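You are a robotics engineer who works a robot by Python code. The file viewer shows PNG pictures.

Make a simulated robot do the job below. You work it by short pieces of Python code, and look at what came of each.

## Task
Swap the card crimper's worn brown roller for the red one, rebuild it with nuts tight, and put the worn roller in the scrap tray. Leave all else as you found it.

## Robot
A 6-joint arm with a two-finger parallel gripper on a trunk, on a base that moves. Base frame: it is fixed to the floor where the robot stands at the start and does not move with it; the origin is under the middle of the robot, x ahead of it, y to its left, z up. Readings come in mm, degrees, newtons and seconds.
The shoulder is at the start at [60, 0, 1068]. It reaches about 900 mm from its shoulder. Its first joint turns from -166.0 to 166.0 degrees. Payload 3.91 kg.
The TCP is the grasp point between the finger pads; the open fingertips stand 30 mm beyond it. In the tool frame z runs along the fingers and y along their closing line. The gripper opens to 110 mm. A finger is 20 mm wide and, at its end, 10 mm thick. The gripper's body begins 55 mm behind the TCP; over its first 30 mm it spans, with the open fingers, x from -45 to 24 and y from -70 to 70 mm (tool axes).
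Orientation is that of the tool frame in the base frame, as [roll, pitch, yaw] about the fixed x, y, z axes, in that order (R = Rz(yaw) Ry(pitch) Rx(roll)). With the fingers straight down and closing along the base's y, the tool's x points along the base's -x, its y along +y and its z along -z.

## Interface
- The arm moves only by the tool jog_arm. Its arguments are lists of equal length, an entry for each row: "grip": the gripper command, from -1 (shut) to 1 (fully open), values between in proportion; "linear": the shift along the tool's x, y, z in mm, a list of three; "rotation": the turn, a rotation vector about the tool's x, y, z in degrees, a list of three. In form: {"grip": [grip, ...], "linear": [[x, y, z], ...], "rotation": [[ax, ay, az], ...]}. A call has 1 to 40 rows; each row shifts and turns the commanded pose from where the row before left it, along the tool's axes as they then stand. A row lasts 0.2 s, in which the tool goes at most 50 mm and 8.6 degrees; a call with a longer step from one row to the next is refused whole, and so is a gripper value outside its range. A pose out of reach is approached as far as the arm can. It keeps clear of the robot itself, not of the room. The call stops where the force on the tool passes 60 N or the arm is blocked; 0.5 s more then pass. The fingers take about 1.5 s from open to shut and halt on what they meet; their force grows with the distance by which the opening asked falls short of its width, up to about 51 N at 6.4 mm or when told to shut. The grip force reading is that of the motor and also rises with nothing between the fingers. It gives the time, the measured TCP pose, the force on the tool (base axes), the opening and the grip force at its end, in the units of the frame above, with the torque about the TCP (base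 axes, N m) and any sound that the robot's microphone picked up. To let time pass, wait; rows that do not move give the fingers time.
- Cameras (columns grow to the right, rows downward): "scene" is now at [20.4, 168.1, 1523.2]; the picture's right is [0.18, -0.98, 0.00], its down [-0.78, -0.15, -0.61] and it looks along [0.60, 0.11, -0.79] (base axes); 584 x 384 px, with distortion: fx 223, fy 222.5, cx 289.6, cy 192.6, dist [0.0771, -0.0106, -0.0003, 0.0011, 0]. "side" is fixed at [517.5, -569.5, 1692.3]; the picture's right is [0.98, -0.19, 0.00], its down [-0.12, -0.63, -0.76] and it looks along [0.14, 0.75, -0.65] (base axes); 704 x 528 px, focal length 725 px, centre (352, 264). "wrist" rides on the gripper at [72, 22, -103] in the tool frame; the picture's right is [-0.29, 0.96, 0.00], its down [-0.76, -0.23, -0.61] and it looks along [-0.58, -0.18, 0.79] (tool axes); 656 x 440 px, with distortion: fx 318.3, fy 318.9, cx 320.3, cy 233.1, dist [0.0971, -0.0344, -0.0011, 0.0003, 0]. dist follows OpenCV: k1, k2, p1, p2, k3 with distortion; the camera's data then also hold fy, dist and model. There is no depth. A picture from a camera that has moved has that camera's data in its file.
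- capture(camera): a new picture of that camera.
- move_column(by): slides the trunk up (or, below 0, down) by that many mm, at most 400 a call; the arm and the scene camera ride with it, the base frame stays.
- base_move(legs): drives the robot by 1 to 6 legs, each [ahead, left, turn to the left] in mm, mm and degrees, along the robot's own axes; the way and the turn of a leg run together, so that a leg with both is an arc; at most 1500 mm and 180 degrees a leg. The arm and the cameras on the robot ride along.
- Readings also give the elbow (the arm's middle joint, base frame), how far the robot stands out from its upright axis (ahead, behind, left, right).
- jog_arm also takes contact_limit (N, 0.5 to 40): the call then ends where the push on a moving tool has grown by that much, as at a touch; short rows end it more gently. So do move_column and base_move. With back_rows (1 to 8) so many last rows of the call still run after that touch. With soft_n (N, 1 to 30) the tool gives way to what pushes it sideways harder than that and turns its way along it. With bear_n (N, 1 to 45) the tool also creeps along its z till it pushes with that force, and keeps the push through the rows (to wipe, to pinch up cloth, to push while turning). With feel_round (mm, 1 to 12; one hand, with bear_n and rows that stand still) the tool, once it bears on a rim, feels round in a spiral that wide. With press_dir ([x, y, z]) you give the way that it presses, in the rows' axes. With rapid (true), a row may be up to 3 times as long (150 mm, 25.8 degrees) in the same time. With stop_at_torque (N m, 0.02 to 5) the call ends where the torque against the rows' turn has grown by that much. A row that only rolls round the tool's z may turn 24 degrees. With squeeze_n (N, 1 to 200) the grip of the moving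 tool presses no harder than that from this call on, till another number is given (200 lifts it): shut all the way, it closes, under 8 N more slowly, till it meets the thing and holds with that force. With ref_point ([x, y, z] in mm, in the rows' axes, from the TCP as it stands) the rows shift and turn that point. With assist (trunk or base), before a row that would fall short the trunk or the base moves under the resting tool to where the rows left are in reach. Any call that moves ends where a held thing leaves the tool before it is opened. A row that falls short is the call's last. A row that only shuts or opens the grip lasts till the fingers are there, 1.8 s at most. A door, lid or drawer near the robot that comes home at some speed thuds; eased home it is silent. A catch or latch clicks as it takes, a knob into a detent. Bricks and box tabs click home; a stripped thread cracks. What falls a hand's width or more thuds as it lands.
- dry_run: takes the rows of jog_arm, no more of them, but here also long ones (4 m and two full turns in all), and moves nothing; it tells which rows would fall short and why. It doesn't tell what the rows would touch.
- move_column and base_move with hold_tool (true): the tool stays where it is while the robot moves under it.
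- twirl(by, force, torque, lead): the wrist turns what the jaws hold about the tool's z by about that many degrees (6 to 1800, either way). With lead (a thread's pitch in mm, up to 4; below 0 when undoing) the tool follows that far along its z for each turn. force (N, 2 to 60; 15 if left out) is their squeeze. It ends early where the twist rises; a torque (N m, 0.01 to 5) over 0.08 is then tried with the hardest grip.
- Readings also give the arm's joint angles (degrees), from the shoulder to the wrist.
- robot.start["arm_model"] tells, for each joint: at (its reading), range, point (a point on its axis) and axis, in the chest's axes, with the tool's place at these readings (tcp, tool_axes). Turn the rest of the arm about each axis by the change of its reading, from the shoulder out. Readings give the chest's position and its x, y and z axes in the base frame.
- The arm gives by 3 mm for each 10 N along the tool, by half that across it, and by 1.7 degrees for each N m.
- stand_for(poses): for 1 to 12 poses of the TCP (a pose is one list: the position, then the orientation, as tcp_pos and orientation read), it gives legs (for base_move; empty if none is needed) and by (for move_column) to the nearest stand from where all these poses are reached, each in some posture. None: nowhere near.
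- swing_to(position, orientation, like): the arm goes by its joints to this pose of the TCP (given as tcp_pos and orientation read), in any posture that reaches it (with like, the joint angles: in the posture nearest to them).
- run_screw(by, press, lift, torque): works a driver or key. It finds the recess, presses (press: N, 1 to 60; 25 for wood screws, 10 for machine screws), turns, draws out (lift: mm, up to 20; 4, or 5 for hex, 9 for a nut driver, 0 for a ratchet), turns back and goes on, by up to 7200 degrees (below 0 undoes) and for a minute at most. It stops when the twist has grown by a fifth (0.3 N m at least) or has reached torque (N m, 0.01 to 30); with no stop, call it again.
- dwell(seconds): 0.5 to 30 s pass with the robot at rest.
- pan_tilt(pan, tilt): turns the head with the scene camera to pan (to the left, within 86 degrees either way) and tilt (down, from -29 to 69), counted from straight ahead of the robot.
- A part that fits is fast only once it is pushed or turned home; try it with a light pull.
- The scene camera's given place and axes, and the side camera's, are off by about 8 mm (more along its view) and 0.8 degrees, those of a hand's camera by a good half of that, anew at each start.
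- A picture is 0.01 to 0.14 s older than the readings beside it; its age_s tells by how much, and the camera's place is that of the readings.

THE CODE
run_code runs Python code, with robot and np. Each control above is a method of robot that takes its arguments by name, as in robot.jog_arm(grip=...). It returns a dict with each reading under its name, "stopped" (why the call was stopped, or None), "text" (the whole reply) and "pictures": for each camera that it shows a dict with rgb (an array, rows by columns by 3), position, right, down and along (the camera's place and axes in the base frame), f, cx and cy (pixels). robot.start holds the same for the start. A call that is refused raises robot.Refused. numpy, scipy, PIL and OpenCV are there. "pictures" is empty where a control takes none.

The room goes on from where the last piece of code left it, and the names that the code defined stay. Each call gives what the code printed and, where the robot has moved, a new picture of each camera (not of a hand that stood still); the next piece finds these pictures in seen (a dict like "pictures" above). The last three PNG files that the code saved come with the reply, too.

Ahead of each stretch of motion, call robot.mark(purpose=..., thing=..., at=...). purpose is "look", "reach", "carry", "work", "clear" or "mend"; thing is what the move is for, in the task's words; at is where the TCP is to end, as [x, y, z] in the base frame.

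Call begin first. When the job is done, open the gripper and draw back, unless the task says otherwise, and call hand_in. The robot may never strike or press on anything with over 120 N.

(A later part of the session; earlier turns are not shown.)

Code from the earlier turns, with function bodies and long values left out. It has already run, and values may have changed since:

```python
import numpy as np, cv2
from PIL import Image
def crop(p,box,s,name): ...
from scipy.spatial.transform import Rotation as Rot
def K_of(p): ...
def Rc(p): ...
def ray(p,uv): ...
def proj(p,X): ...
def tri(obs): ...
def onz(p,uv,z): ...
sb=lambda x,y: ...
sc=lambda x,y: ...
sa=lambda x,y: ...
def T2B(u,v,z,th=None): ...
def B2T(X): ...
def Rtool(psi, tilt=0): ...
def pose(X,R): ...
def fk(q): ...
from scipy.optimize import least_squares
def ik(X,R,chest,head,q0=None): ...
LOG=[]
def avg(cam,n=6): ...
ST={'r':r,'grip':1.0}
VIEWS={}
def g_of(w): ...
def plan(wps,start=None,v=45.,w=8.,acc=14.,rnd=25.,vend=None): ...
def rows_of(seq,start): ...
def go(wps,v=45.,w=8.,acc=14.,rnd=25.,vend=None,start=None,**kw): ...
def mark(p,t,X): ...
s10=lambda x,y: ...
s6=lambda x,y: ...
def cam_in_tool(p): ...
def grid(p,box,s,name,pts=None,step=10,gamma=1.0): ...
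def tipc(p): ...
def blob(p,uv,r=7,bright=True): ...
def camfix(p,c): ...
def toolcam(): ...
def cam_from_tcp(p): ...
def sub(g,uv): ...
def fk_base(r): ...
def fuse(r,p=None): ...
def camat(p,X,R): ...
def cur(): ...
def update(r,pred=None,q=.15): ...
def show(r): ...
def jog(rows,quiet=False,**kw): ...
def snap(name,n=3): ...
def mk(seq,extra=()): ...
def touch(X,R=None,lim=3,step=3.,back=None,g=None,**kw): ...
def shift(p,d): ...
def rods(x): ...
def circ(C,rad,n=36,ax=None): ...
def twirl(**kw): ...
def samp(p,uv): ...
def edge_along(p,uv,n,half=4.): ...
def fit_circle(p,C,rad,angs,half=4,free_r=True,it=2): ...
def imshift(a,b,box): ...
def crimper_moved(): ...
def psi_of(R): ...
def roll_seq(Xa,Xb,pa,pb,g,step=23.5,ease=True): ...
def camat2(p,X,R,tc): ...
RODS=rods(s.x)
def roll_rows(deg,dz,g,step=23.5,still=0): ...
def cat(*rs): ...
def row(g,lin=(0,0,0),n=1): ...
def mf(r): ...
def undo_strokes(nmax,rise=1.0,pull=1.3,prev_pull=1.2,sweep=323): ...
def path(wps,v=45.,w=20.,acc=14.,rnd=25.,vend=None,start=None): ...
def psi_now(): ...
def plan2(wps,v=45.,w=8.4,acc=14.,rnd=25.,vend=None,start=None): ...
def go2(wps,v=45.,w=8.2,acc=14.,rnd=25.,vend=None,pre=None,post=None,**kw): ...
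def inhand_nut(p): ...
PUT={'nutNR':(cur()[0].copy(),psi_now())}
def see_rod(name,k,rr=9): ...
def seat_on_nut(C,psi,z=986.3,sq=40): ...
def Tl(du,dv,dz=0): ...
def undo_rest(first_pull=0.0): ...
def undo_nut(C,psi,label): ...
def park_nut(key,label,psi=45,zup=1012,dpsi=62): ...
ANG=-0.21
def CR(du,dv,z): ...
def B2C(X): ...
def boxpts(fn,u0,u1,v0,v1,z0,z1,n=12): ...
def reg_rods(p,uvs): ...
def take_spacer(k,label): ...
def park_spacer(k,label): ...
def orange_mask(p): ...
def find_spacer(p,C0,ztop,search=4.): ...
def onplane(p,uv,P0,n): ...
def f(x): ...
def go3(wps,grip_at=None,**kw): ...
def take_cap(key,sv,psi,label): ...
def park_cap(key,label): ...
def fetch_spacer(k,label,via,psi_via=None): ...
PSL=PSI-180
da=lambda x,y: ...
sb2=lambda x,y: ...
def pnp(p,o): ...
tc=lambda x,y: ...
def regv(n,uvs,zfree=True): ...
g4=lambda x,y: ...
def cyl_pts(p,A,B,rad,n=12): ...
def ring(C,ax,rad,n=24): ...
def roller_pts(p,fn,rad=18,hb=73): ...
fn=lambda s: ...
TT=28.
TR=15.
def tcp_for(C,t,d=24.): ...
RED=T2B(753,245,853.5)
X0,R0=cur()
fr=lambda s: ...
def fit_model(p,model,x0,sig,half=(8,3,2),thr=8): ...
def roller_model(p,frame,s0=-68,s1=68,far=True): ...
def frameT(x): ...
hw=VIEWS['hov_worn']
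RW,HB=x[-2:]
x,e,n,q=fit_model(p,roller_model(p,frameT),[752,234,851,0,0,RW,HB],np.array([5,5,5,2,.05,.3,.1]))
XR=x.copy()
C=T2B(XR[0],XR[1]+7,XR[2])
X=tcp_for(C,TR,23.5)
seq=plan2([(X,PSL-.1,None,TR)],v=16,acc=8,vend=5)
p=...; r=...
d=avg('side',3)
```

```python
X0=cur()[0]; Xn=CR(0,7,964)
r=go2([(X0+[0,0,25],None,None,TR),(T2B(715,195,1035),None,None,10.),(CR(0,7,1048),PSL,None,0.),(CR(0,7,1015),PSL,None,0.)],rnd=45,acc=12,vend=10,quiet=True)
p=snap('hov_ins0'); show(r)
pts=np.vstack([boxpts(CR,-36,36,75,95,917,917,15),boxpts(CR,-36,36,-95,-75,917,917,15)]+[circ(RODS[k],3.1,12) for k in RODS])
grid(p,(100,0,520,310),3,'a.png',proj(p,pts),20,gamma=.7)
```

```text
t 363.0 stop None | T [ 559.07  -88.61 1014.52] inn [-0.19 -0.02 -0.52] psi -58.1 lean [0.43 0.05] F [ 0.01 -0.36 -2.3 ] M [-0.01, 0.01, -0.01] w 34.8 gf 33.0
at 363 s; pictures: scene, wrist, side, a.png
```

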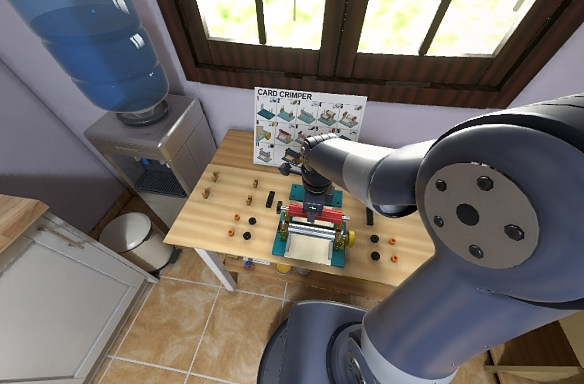

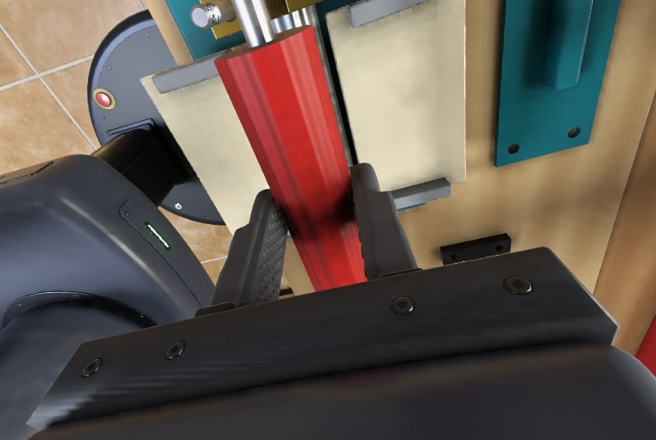

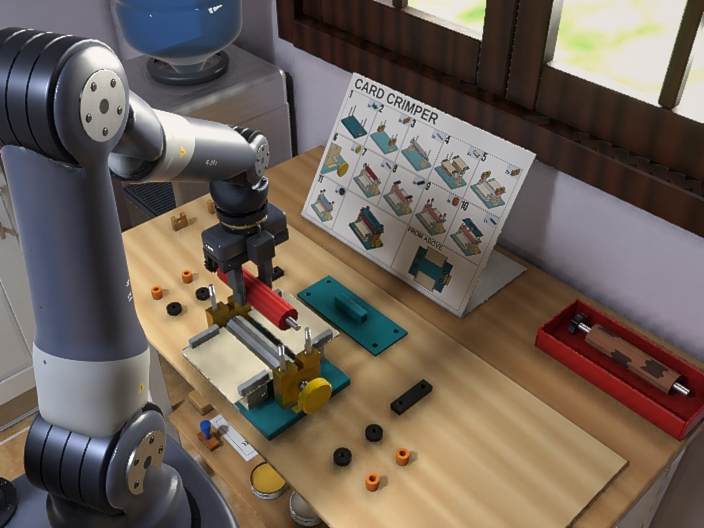

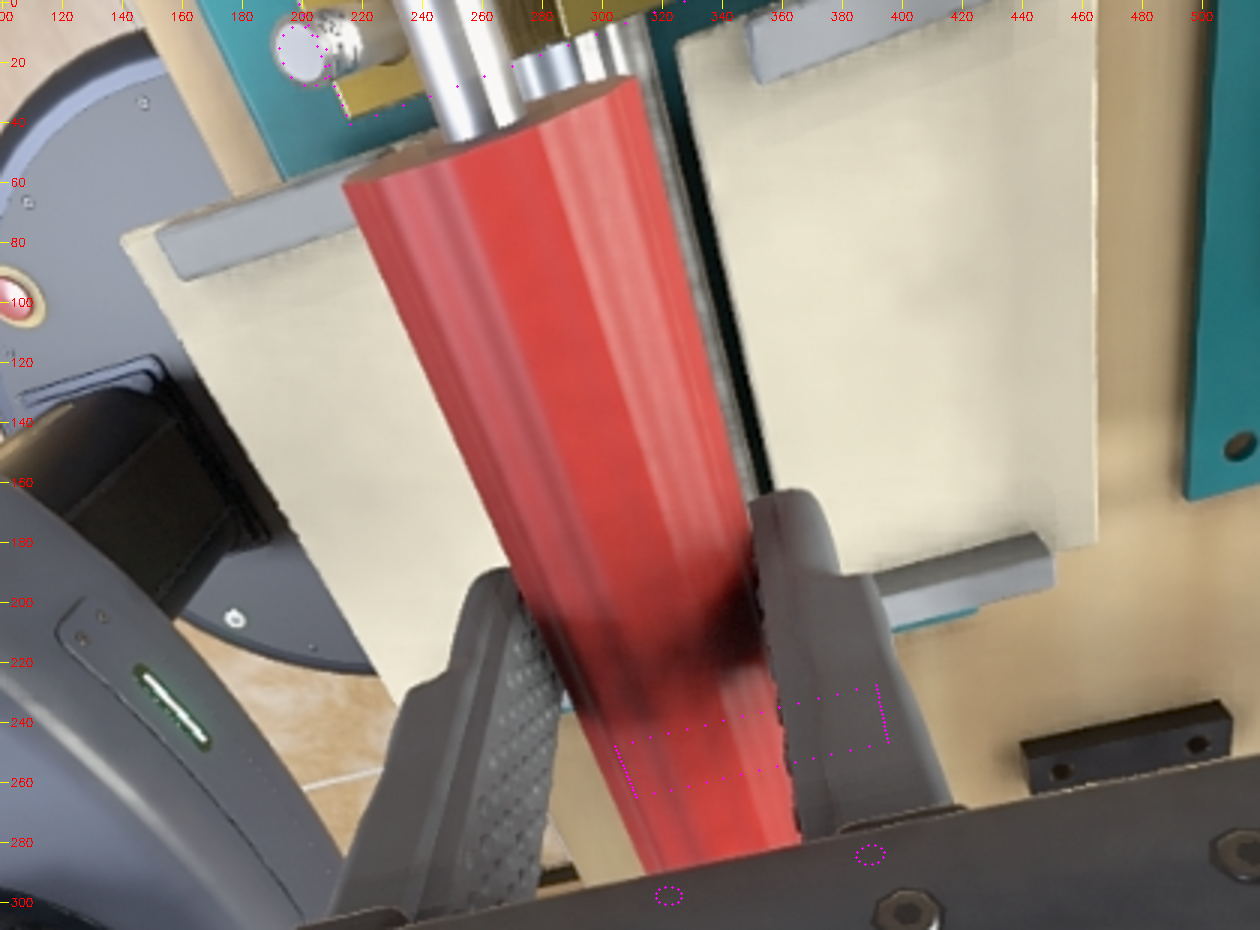

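```python
r=go2([(CR(0,7,962),PSL,None,0.)],v=16,acc=8,vend=5)
p=snap('hov_ins1'); uw=VIEWS['up_worn']; gw=VIEWS['grip_worn']
def side_by(a,b,box,s,name,gamma=.7):
    grid(a,box,s,'t1.png',None,20,gamma); grid(b,box,s,'t2.png',None,20,gamma)
    Image.fromarray(np.vstack([np.array(Image.open('t1.png')),np.array(Image.open('t2.png'))])).save(name)
    import os; os.remove('t1.png'); os.remove('t2.png')
side_by(uw,p,(120,0,400,110),4.5,'a.png')
d=avg('side',4); crop(d,(190,260,350,400),7,'b.png')
for box in[(150,50,210,110),(330,10,440,70),(415,205,510,255)]: print(box,imshift(uw,p,box))
print(B2T(uw['X']),B2T(p['X']))
```

```text
t 364.3 stop None | T [559.49 -88.4  961.77] inn [ 0.46  0.37 -0.43] psi -58.2 lean [-0.06 -0.04] F [ 0.22 -0.02 -3.4 ] M [0.04, -0.02, -0.02] w 34.8 gf 33.2
(150, 50, 210, 110) (array([-0.84, -1.49], dtype=float32), 0.964)
(330, 10, 440, 70) (array([-2.7 , -1.09], dtype=float32), 0.992)
(415, 205, 510, 255) (array([-3.26, -2.26], dtype=float32), 0.973)
[559.11 -88.48 960.14] [559.49 -88.4  961.77]
at 364 s; pictures: scene, wrist, side, a.png, b.png
```

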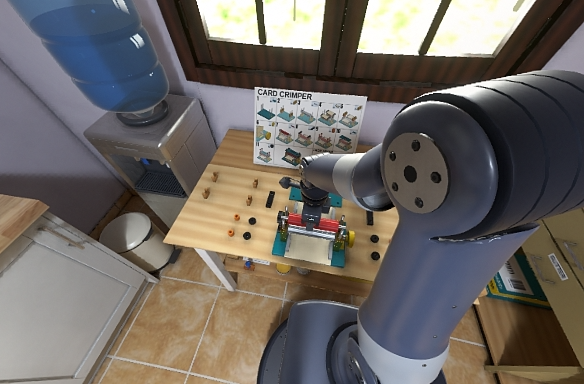

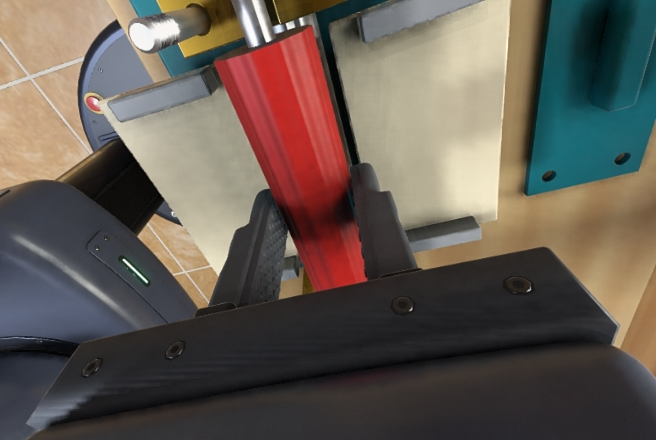

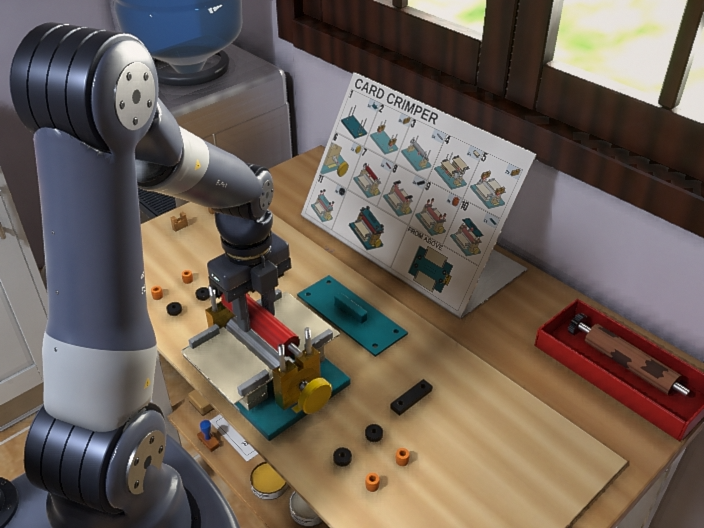

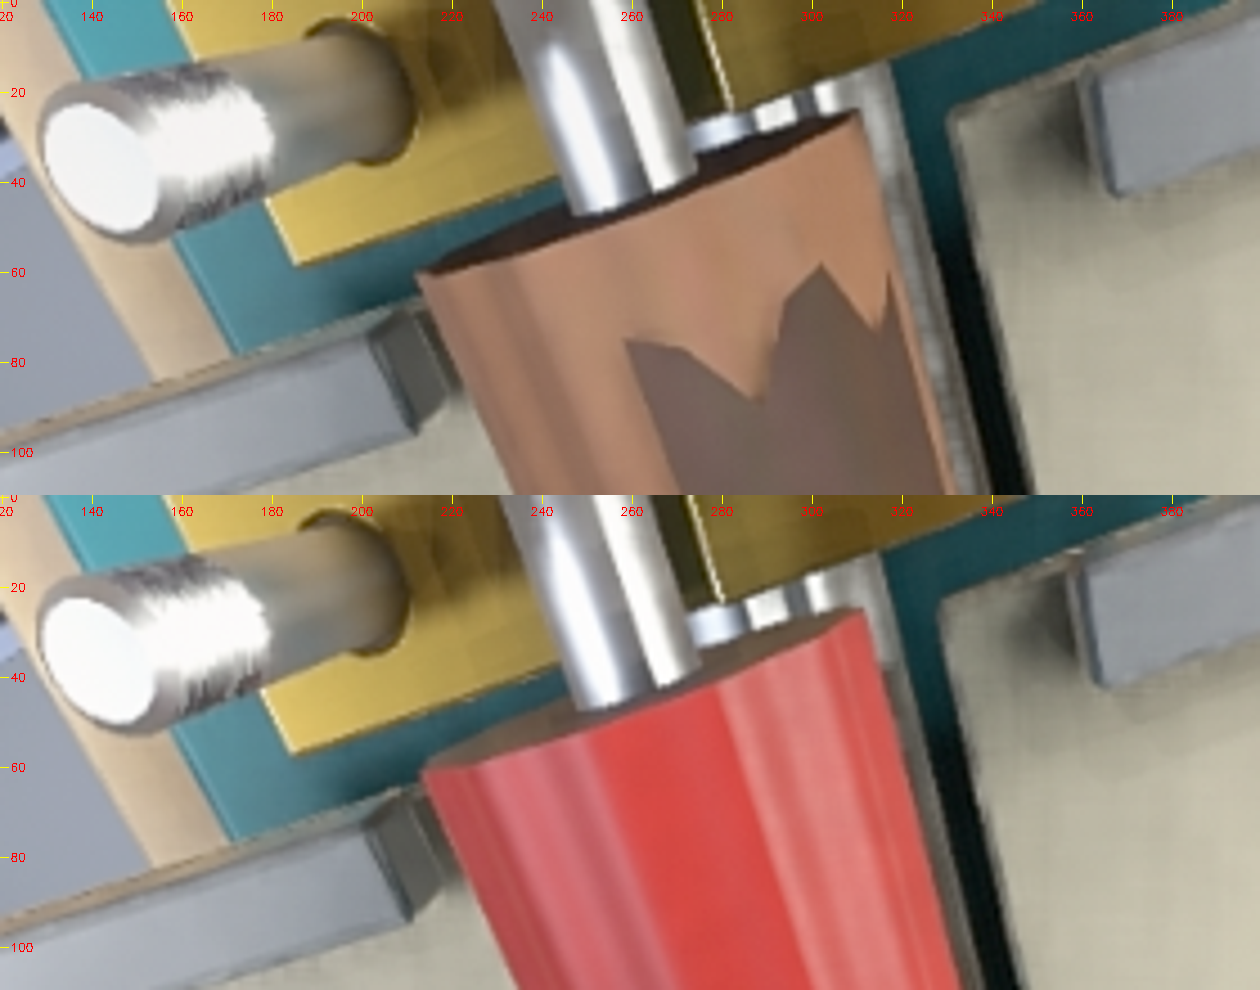

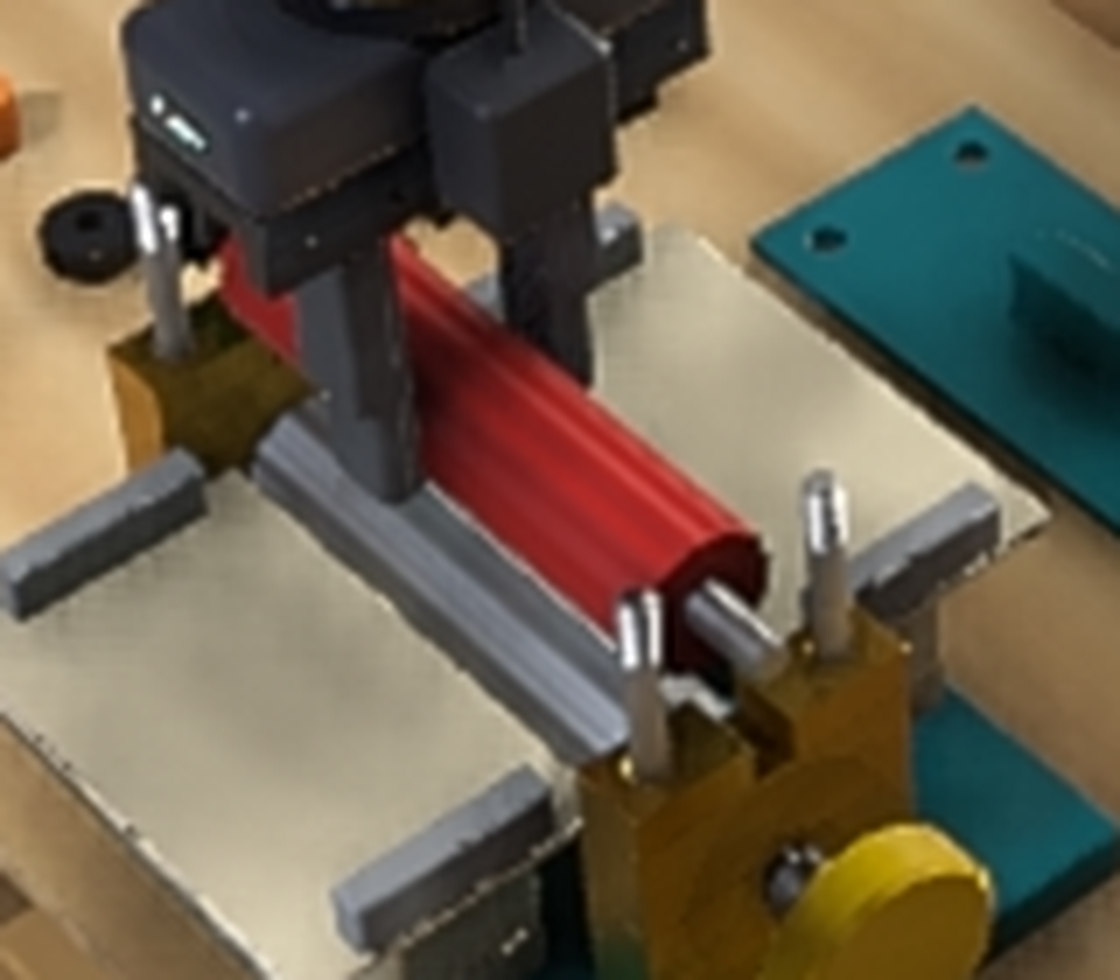

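```python
X0=cur()[0]; Xa=X0+T2B(-.9,.5,-3)
R=Rtool(PSL); seq=[(Xa,R,-1.)]+[(Xa+[0,0,-3*(i+1)],R,-1.) for i in range(10)]
r=jog(mk(seq),contact_limit=6)
p=snap('ins2'); side_by(gw,p,(120,0,400,110),4.5,'a.png')
d=avg('side',4); crop(d,(190,260,350,400),7,'b.png')
for box in[(130,90,200,130),(345,10,440,70),(420,225,520,270)]: print(box,imshift(gw,p,box))
```

```text
t 367.2 stop stopped in row 11: the force on the tool changed by as much as was asked; the commanded pose now lies on the row's line, as far along as the tool got | T [559.79 -87.32 933.37] inn None psi -57.9 lean [-0.13  0.09] F [ 1.72  0.11 -1.3 ] M [0.17, 0.08, 0.15] w 34.8 gf 32.7
    ["stopped in row 11: the force on the tool changed by as much as was asked; the commanded pose now lies on the row's line, as far along as the tool got"]
(130, 90, 200, 130) (array([1.69, 0.28], dtype=float32), 0.952)
(345, 10, 440, 70) (array([1.13, 1.4 ], dtype=float32), 0.982)
(420, 225, 520, 270) (array([-0.43,  0.2 ], dtype=float32), 0.996)
at 367 s; pictures: scene, wrist, side, a.png, b.png
```

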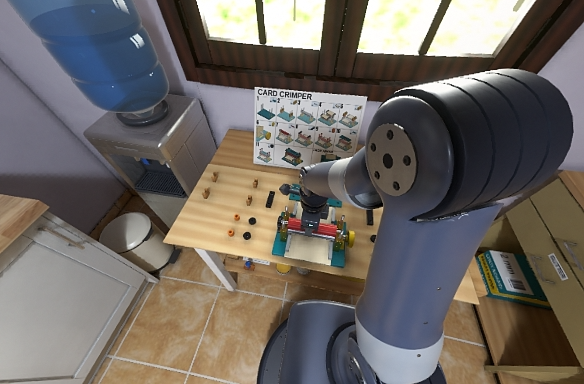

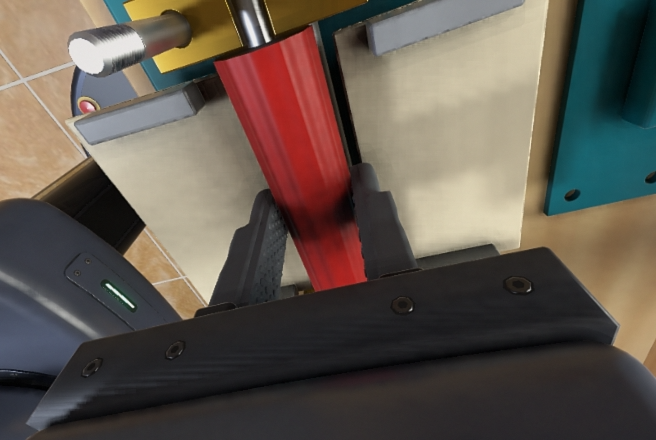

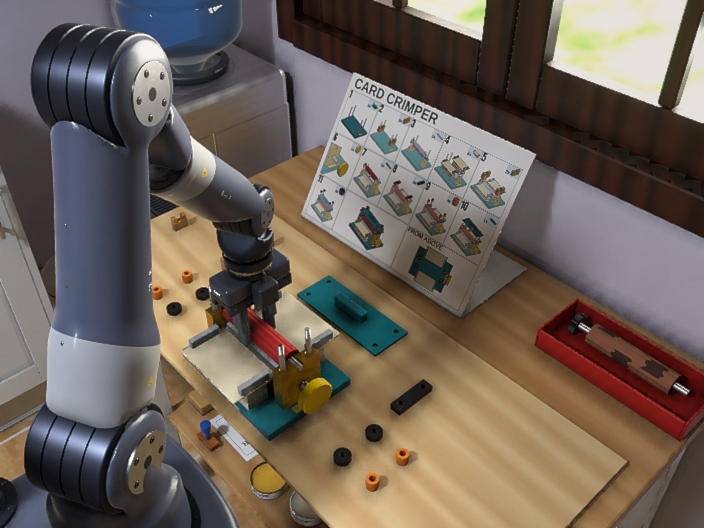

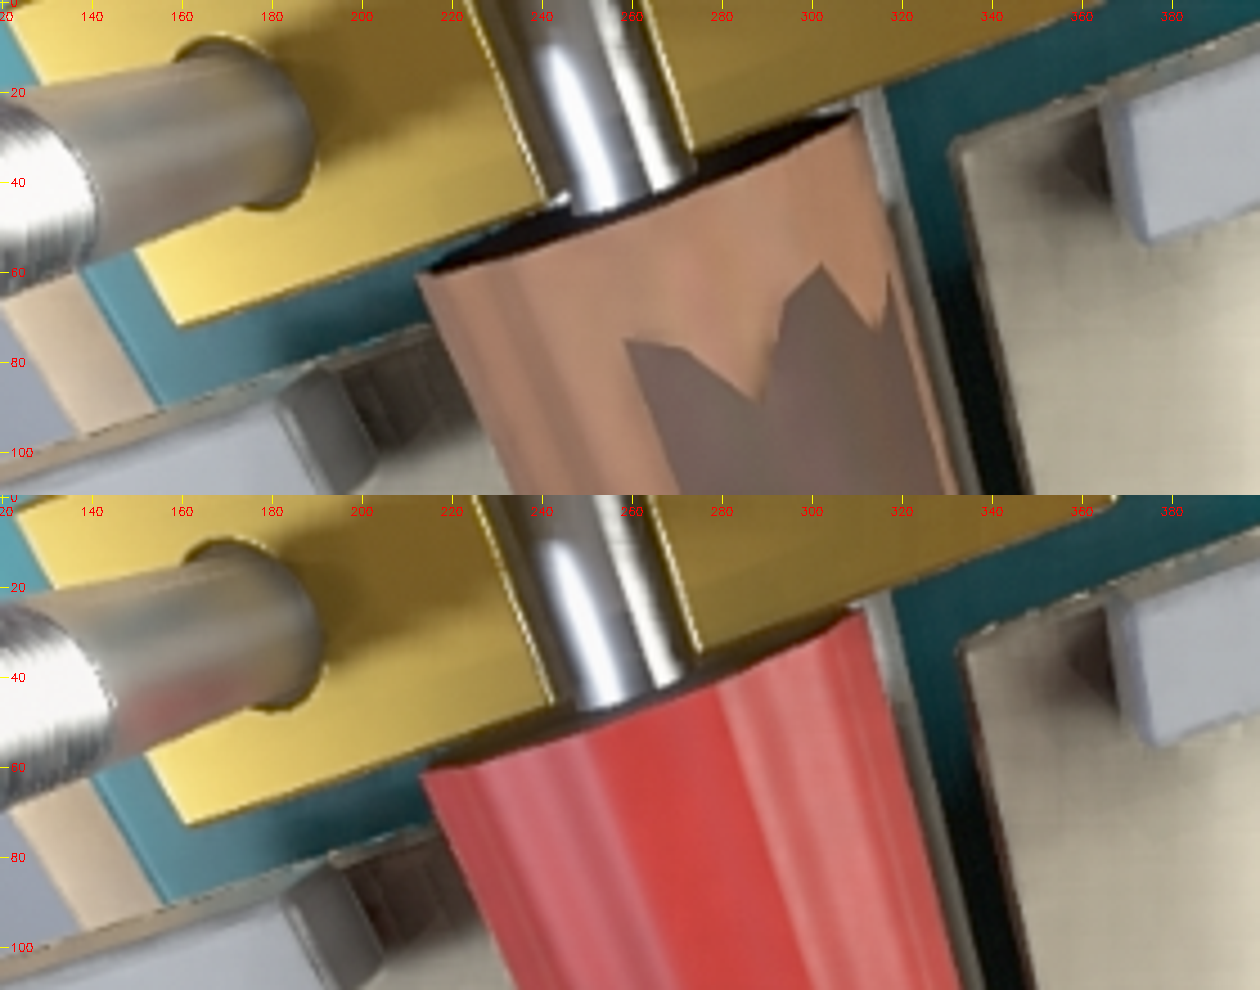

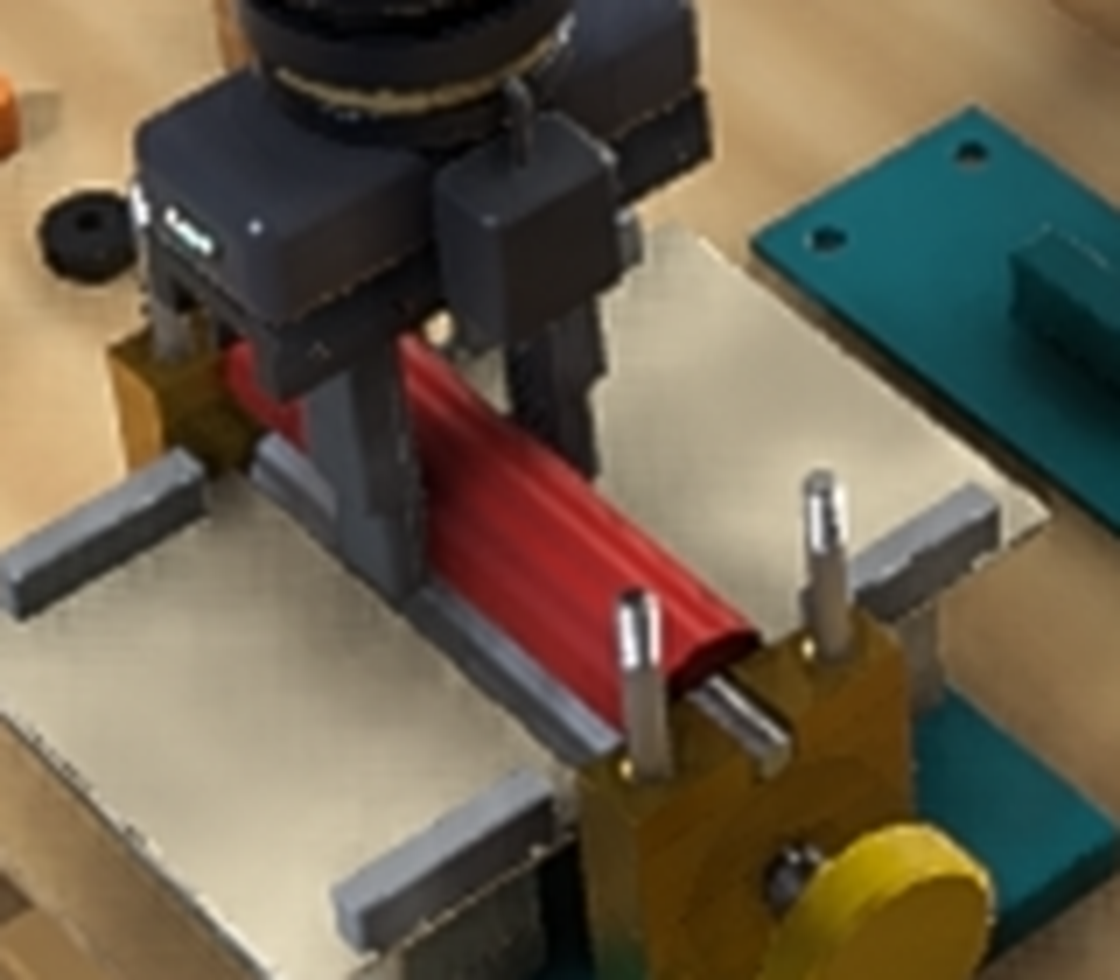

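```python
def onz_many(p,uv,z):
    K,d=K_of(p); x=cv2.undistortPointsIter(np.array(uv,float).reshape(-1,1,2),K,d,None,None,(3,30,1e-8))[:,0,:]
    v=np.c_[x,np.ones(len(x))]@Rc(p); o=np.array(p['position']); return o+v*((z-o[2])/v[:,2])[:,None]
def patch_match(ref,new,box,z,search=9):
    x0,y0,x1,y1=box; m=search+3
    yy,xx=np.mgrid[y0-m:y1+m,x0-m:x1+m]; uv=proj(new,onz_many(ref,np.c_[xx.ravel(),yy.ravel()],z)).reshape(*xx.shape,2).astype(np.float32)
    G=lambda p:np.sqrt(p['rgb'].astype(np.float32)+4)
    B=cv2.remap(G(new),uv[...,0],uv[...,1],cv2.INTER_CUBIC,borderMode=cv2.BORDER_REPLICATE); A=G(ref)[y0:y1,x0:x1]
    hp=lambda I:cv2.GaussianBlur(I,(0,0),.8)-cv2.GaussianBlur(I,(0,0),4,borderType=cv2.BORDER_REPLICATE)
    Af=hp(G(ref))[y0:y1,x0:x1]; S_=cv2.matchTemplate(hp(B),Af,cv2.TM_CCOEFF_NORMED)[3:-3,3:-3]
    j,i=np.unravel_index(np.argmax(S_[1:-1,1:-1]),S_[1:-1,1:-1].shape); j+=1;i+=1
    N=S_[j-1:j+2,i-1:i+2]; g=np.array([(N[1,2]-N[1,0])/2,(N[2,1]-N[0,1])/2]); hxy=(N[2,2]-N[2,0]-N[0,2]+N[0,0])/4
    H=np.array([[N[1,2]-2*N[1,1]+N[1,0],hxy],[hxy,N[2,1]-2*N[1,1]+N[0,1]]]); dd=np.clip(-np.linalg.solve(H,g),-1,1)
    s=np.array([i-search,j-search])+dd; c=np.array([(x0+x1-1)/2,(y0+y1-1)/2])
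    return onz(ref,c,z),proj(new,onz(ref,c+s,z))[0],float(S_[j,i]),s
def register(ref,new,patches,verbose=True,sig=(1.5,.2)):
    v=new
    for it in range(2):
        M=[patch_match(ref,v,b,z) for b,z in patches]; G=[m for m in M if m[2]>.55]
        s=least_squares(lambda d:np.r_[np.concatenate([(proj(shift(new,d),X)[0]-uv)/.3 for X,uv,_,_ in G]),d[:3]/sig[0],d[3:]/sig[1]],np.zeros(6),loss='soft_l1'); v=shift(new,s.x)
    if verbose: print('reg',B2T(s.x[:3]),s.x[3:],'cc',[round(m[2],2) for m in M],'res',np.abs(s.fun[:-6]).max()*.3)
    v['w']=new.get('w'); return v
def toolview(p):
    return camat(p,np.zeros(3),Rot.from_euler('xyz',[180,0,0],degrees=True))   # world z = -tool z, y = -tool y
def inhand_shift(ref,new,box,zt):
    a,b=toolview(ref),toolview(new); X,uv,cc,s=patch_match(a,b,box,-zt); d=onz(b,uv,-zt)-X; return np.array([d[0],-d[1],0.]),cc
X0=cur()[0]; mark('clear','red roller',X0+[0,0,60])
r=jog(row(g_of(50)),quiet=True); p=snap('rel_red')
Xp,ps=PUT['capL']; mark('reach','left bearing cap',Xp)
r=go2([(X0+[0,0,92],None,None),(Xp+T2B(-15,-15,160),PSL,g_of(86)),(Xp+[0,0,80],PSL,None),(Xp+[0,0,24],PSL,None)],rnd=35,vend=6)
p=snap('pick_capL0'); ref=VIEWS['put_capL']
v=register(ref,p,[((245,190,300,240),838.5),((350,155,400,212),838.5),((105,5,235,85),858),((15,155,105,220),841)])
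side_by(ref,p,(0,0,480,260),2.5,'a.png')
```

```text
t 370.9 stop None | T [690.4   75.08 886.21] inn [0.87 0.18 1.46] psi -58.2 lean [-0.04  0.16] F [-0.61  1.09 -0.7 ] M [0.03, -0.02, -0.01] w 85.5 gf 0.1
reg [-0.22 -0.38  0.38] [-0.01  0.03 -0.06] cc [0.02, 0.09, 0.91, 0.93] res 0.03591491794071544
at 371 s; pictures: scene, wrist, side, a.png
```

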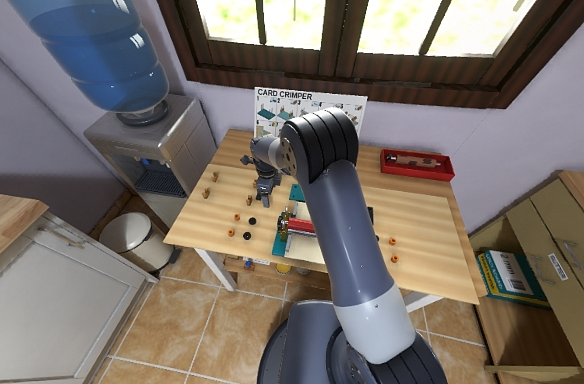

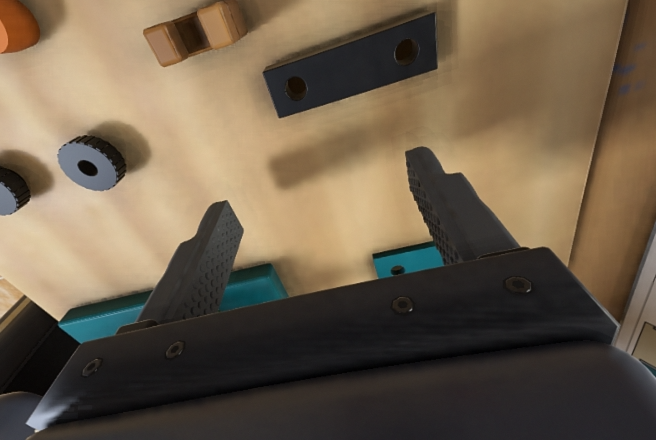

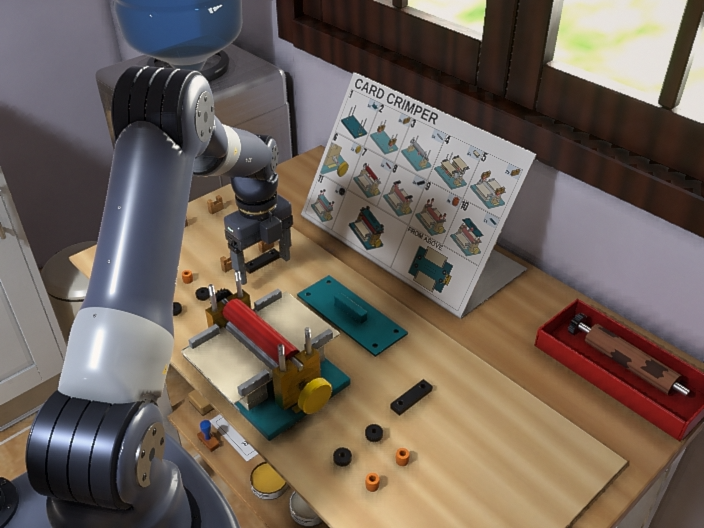

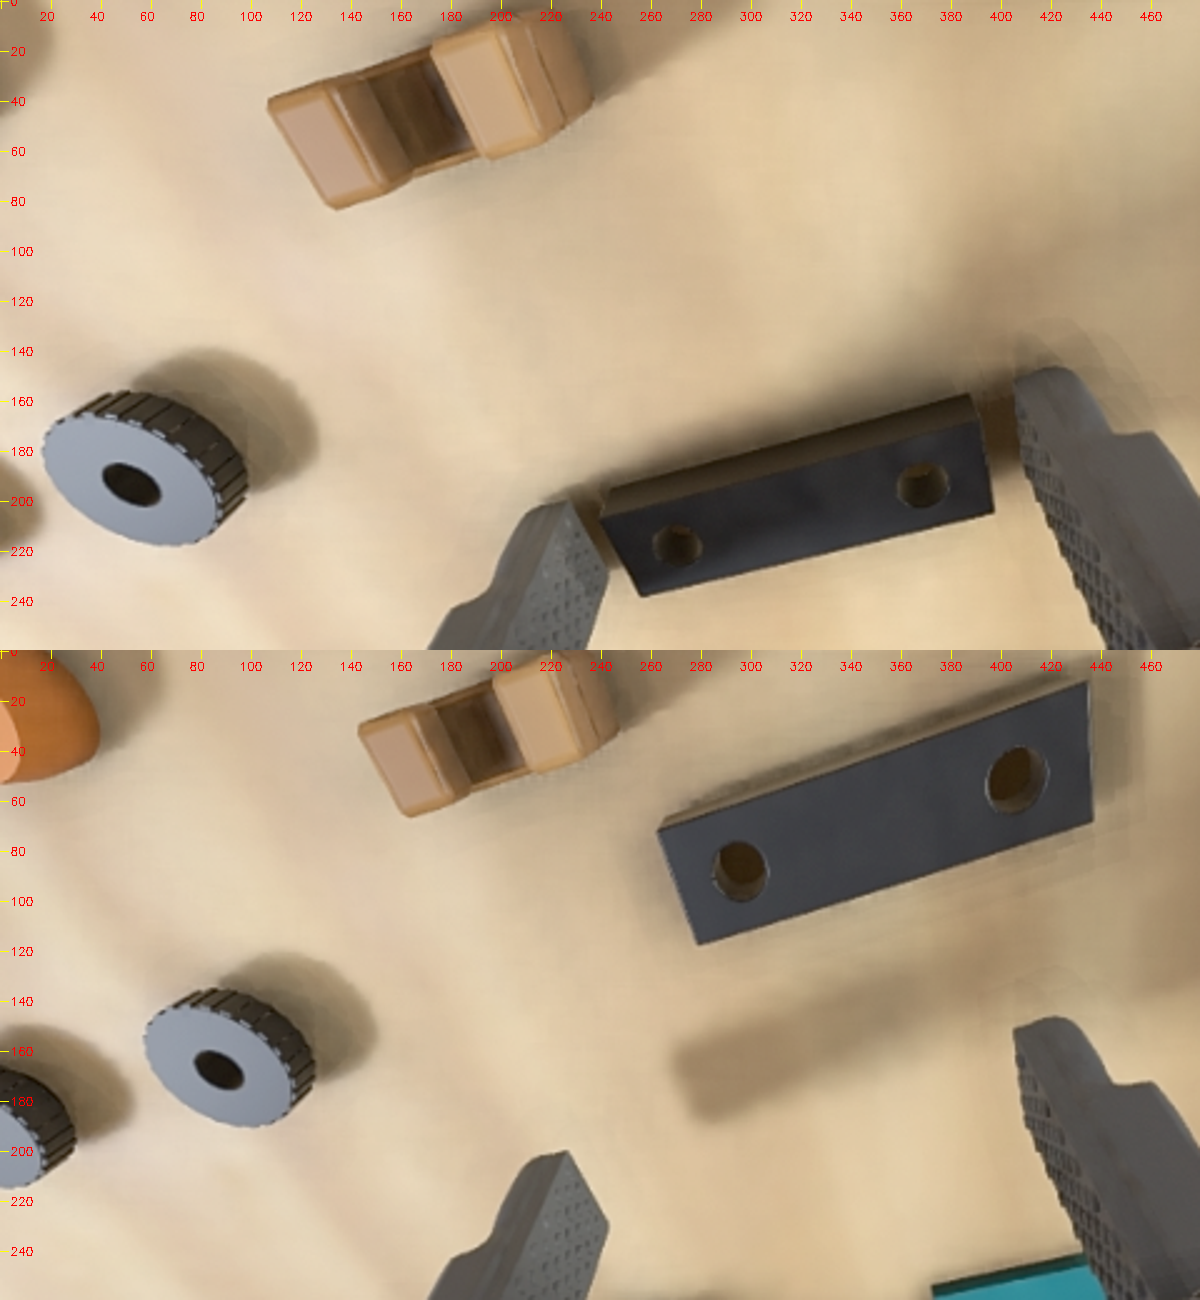

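```python
print(LOG[-1])
d=avg('side',3); s_=avg('scene',3); w2=snap('pick_capL1')
crop(d,(190,210,320,320),9,'a.png'); crop(s_,(225,160,315,240),11,'b.png'); crop(w2,(200,0,500,220),4,'c.png')
for z in(838.5,850,860,870):
    c=[B2T(onz(v,uv,z)) for uv in[(262.5,72),(434.5,13),(437,68),(278.5,117)]]; print(z,c,np.linalg.norm(c[0]-c[1]),np.linalg.norm(c[1]-c[2]))
```

```text
time_s: 370.9
tcp_pos: [545.6, 429.7, 886.6]
orientation: [-180.0, -0.1, 121.9]
ft_force: [-1.1, 0.6, -0.7]
moment: [0.03, -0.02, -0.01]
width: 85.5
grasp_force: 0.1
joint angles: [-36.3, 54.6, 0.0, 69.1, 0.3, 56.3, 126.2]
elbow: [449.3, 183.7, 1302.9]
joints allow a turn about the tool's z of: [40.0, -290.0]
trunk travel left (down, up): [-508.0, 82.0]
robot x, y, heading: [292.8, -106.3, 31.7]
stands out: [555.0, 296.0, 422.0, 296.0]
chest position: [293.1, -105.4, 1068.0]
chest axes: [[0.8497, 0.5273, -0.0008], [-0.5273, 0.8497, -0.0013], [0.0, 0.0015, 1.0]]
head pan, tilt: [10.6, 52.4]
838.5 [array([682.09, 129.47, 838.5 ]), array([753.61, 128.43, 838.5 ]), array([753.47, 109.12, 838.5 ]), array([681.8 , 110.29, 838.5 ])] 71.52210012419404 19.311705430961347
850 [array([684.54, 131.01, 850.  ]), array([750.69, 130.06, 850.  ]), array([750.57, 112.19, 850.  ]), array([684.27, 113.27, 850.  ])] 66.15635124161126 17.862897836427408
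860 [array([686.67, 132.36, 860.  ]), array([748.16, 131.47, 860.  ]), array([748.04, 114.87, 860.  ]), array([686.42, 115.87, 860.  ])] 61.49048264806077 16.60306514552837
870 [array([688.8 , 133.71, 870.  ]), array([745.62, 132.88, 870.  ]), array([745.51, 117.54, 870.  ]), array([688.57, 118.47, 870.  ])] 56.82461405451039 15.343232454629272
at 371 s; pictures: a.png, b.png, c.png
```

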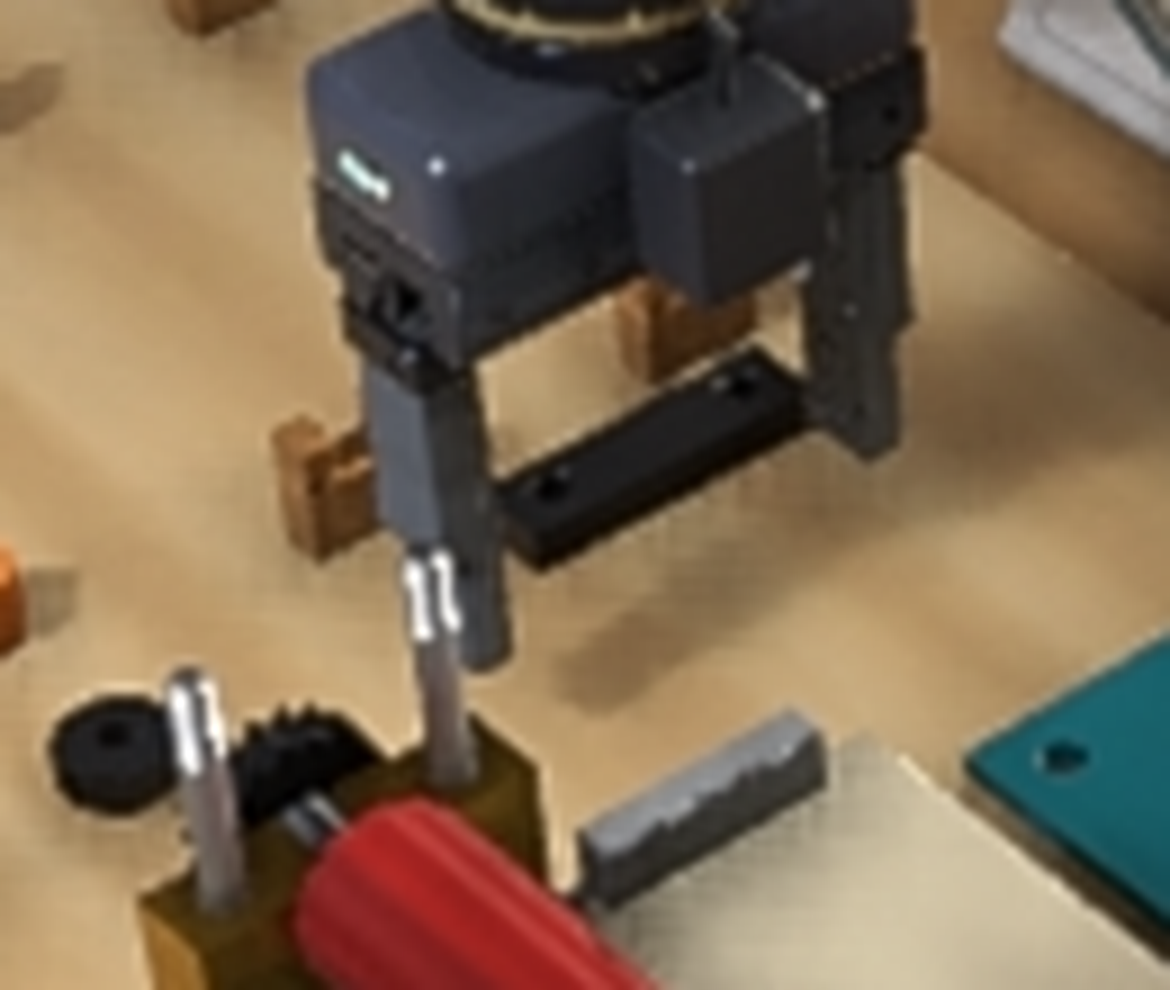

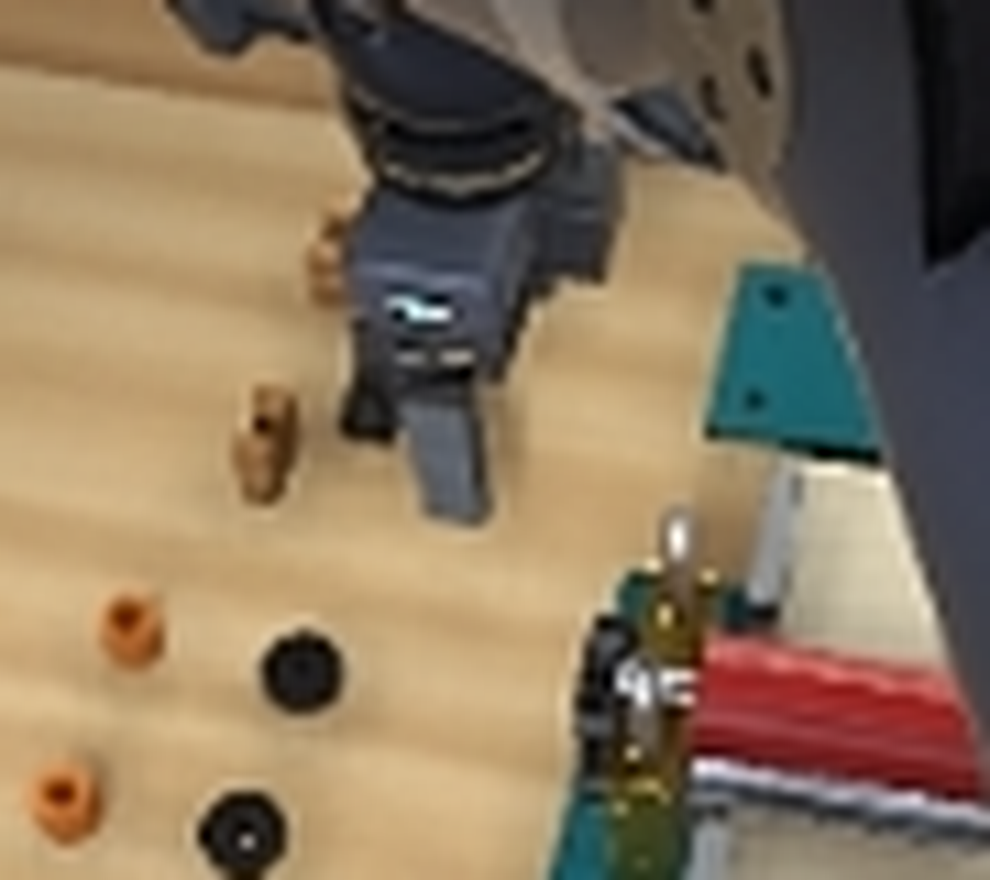

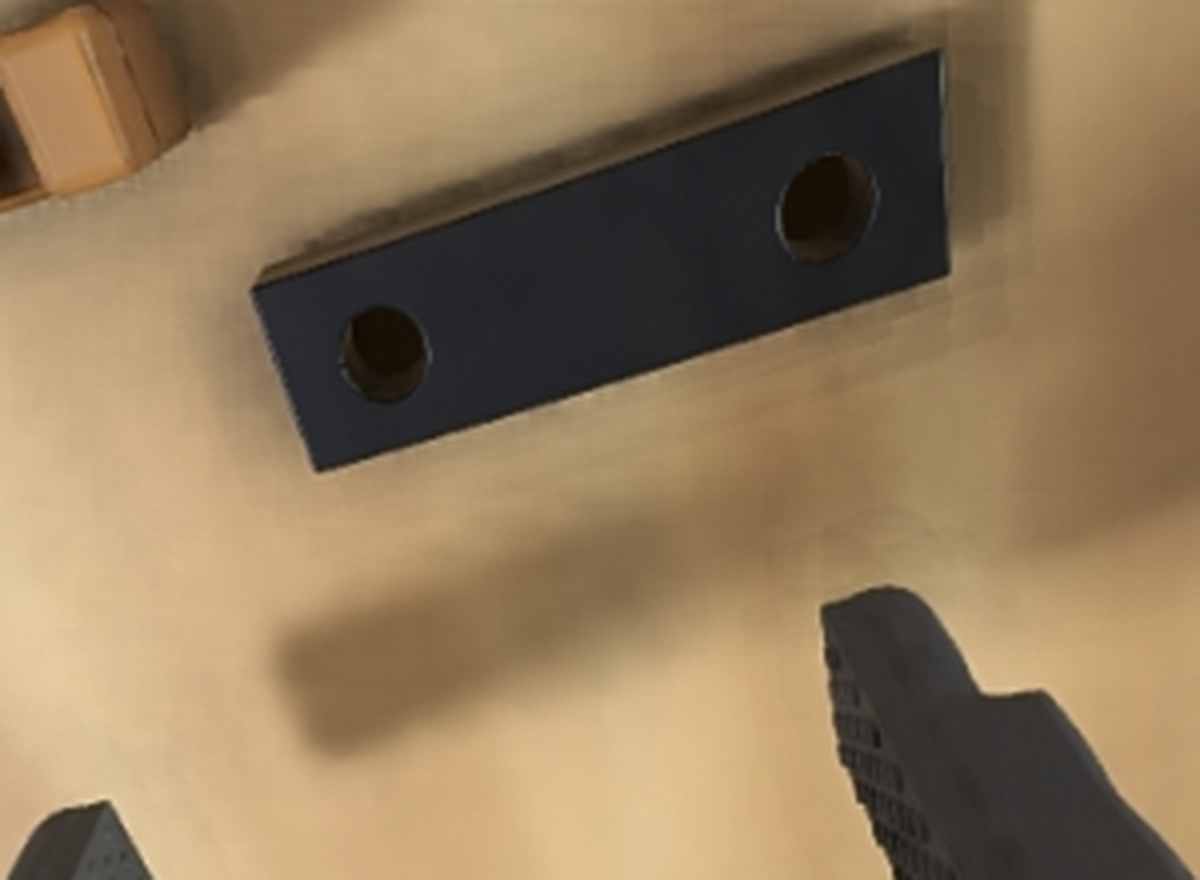

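```python
def rect_model(z,hl=36,hw=10,n=8):
    def m(x):
        a=np.radians(x[2]); e1=T2B(np.cos(a),np.sin(a),0);e2=T2B(-np.sin(a),np.cos(a),0); C=T2B(x[0],x[1],z); A=[];B=[]
        for s_ in(-1,1):
            for t in np.linspace(-.85,.85,2*n): A.append(C+t*hl*e1+s_*hw*e2);B.append(A[-1]+.5*e1)
            for t in np.linspace(-.7,.7,n): A.append(C+s_*hl*e1+t*hw*e2);B.append(A[-1]+.5*e2)
        return np.array(A),np.array(B)
    return m
x,e,n,q=fit_model(v,rect_model(838.5),[717.7,119.3,-.6],np.array([3,3,3.]),half=(2,1.5)); print(x,e,n)
ST['est']=((v['X']+cur()[0])/2,v['R'])
X=T2B(x[0],x[1],861.); ps=PSL+x[2]-ANG; mark('reach','left bearing cap',X)
seq=plan2([(X+[0,0,24],ps,None),(X,ps,None)],v=20,acc=9,rnd=10,vend=5)
r=jog(mk(seq)); p=snap('pick_capL2'); grid(p,(200,110,440,290),4,'a.png',None,gamma=.6)
x2,e,n,q=fit_model(p,rect_model(838.5),x,np.array([3,3,3.]),half=(3,1.5)); print(x2,e,n)
```

```text
[717.53 119.36  -0.64] 0.13370977748021085 48
t 373.2 stop None | T [715.07 118.34 859.  ] inn [-2.46 -1.03 -2.  ] psi -58.2 lean [ 0.  -0.4] F [-0.36 -0.01  0.2 ] M [0.04, 0.03, 0.04] w 85.5 gf 0.2
[716.84 119.2   -0.41] 0.11031468003786774 42
at 373 s; pictures: scene, wrist, side, a.png
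```

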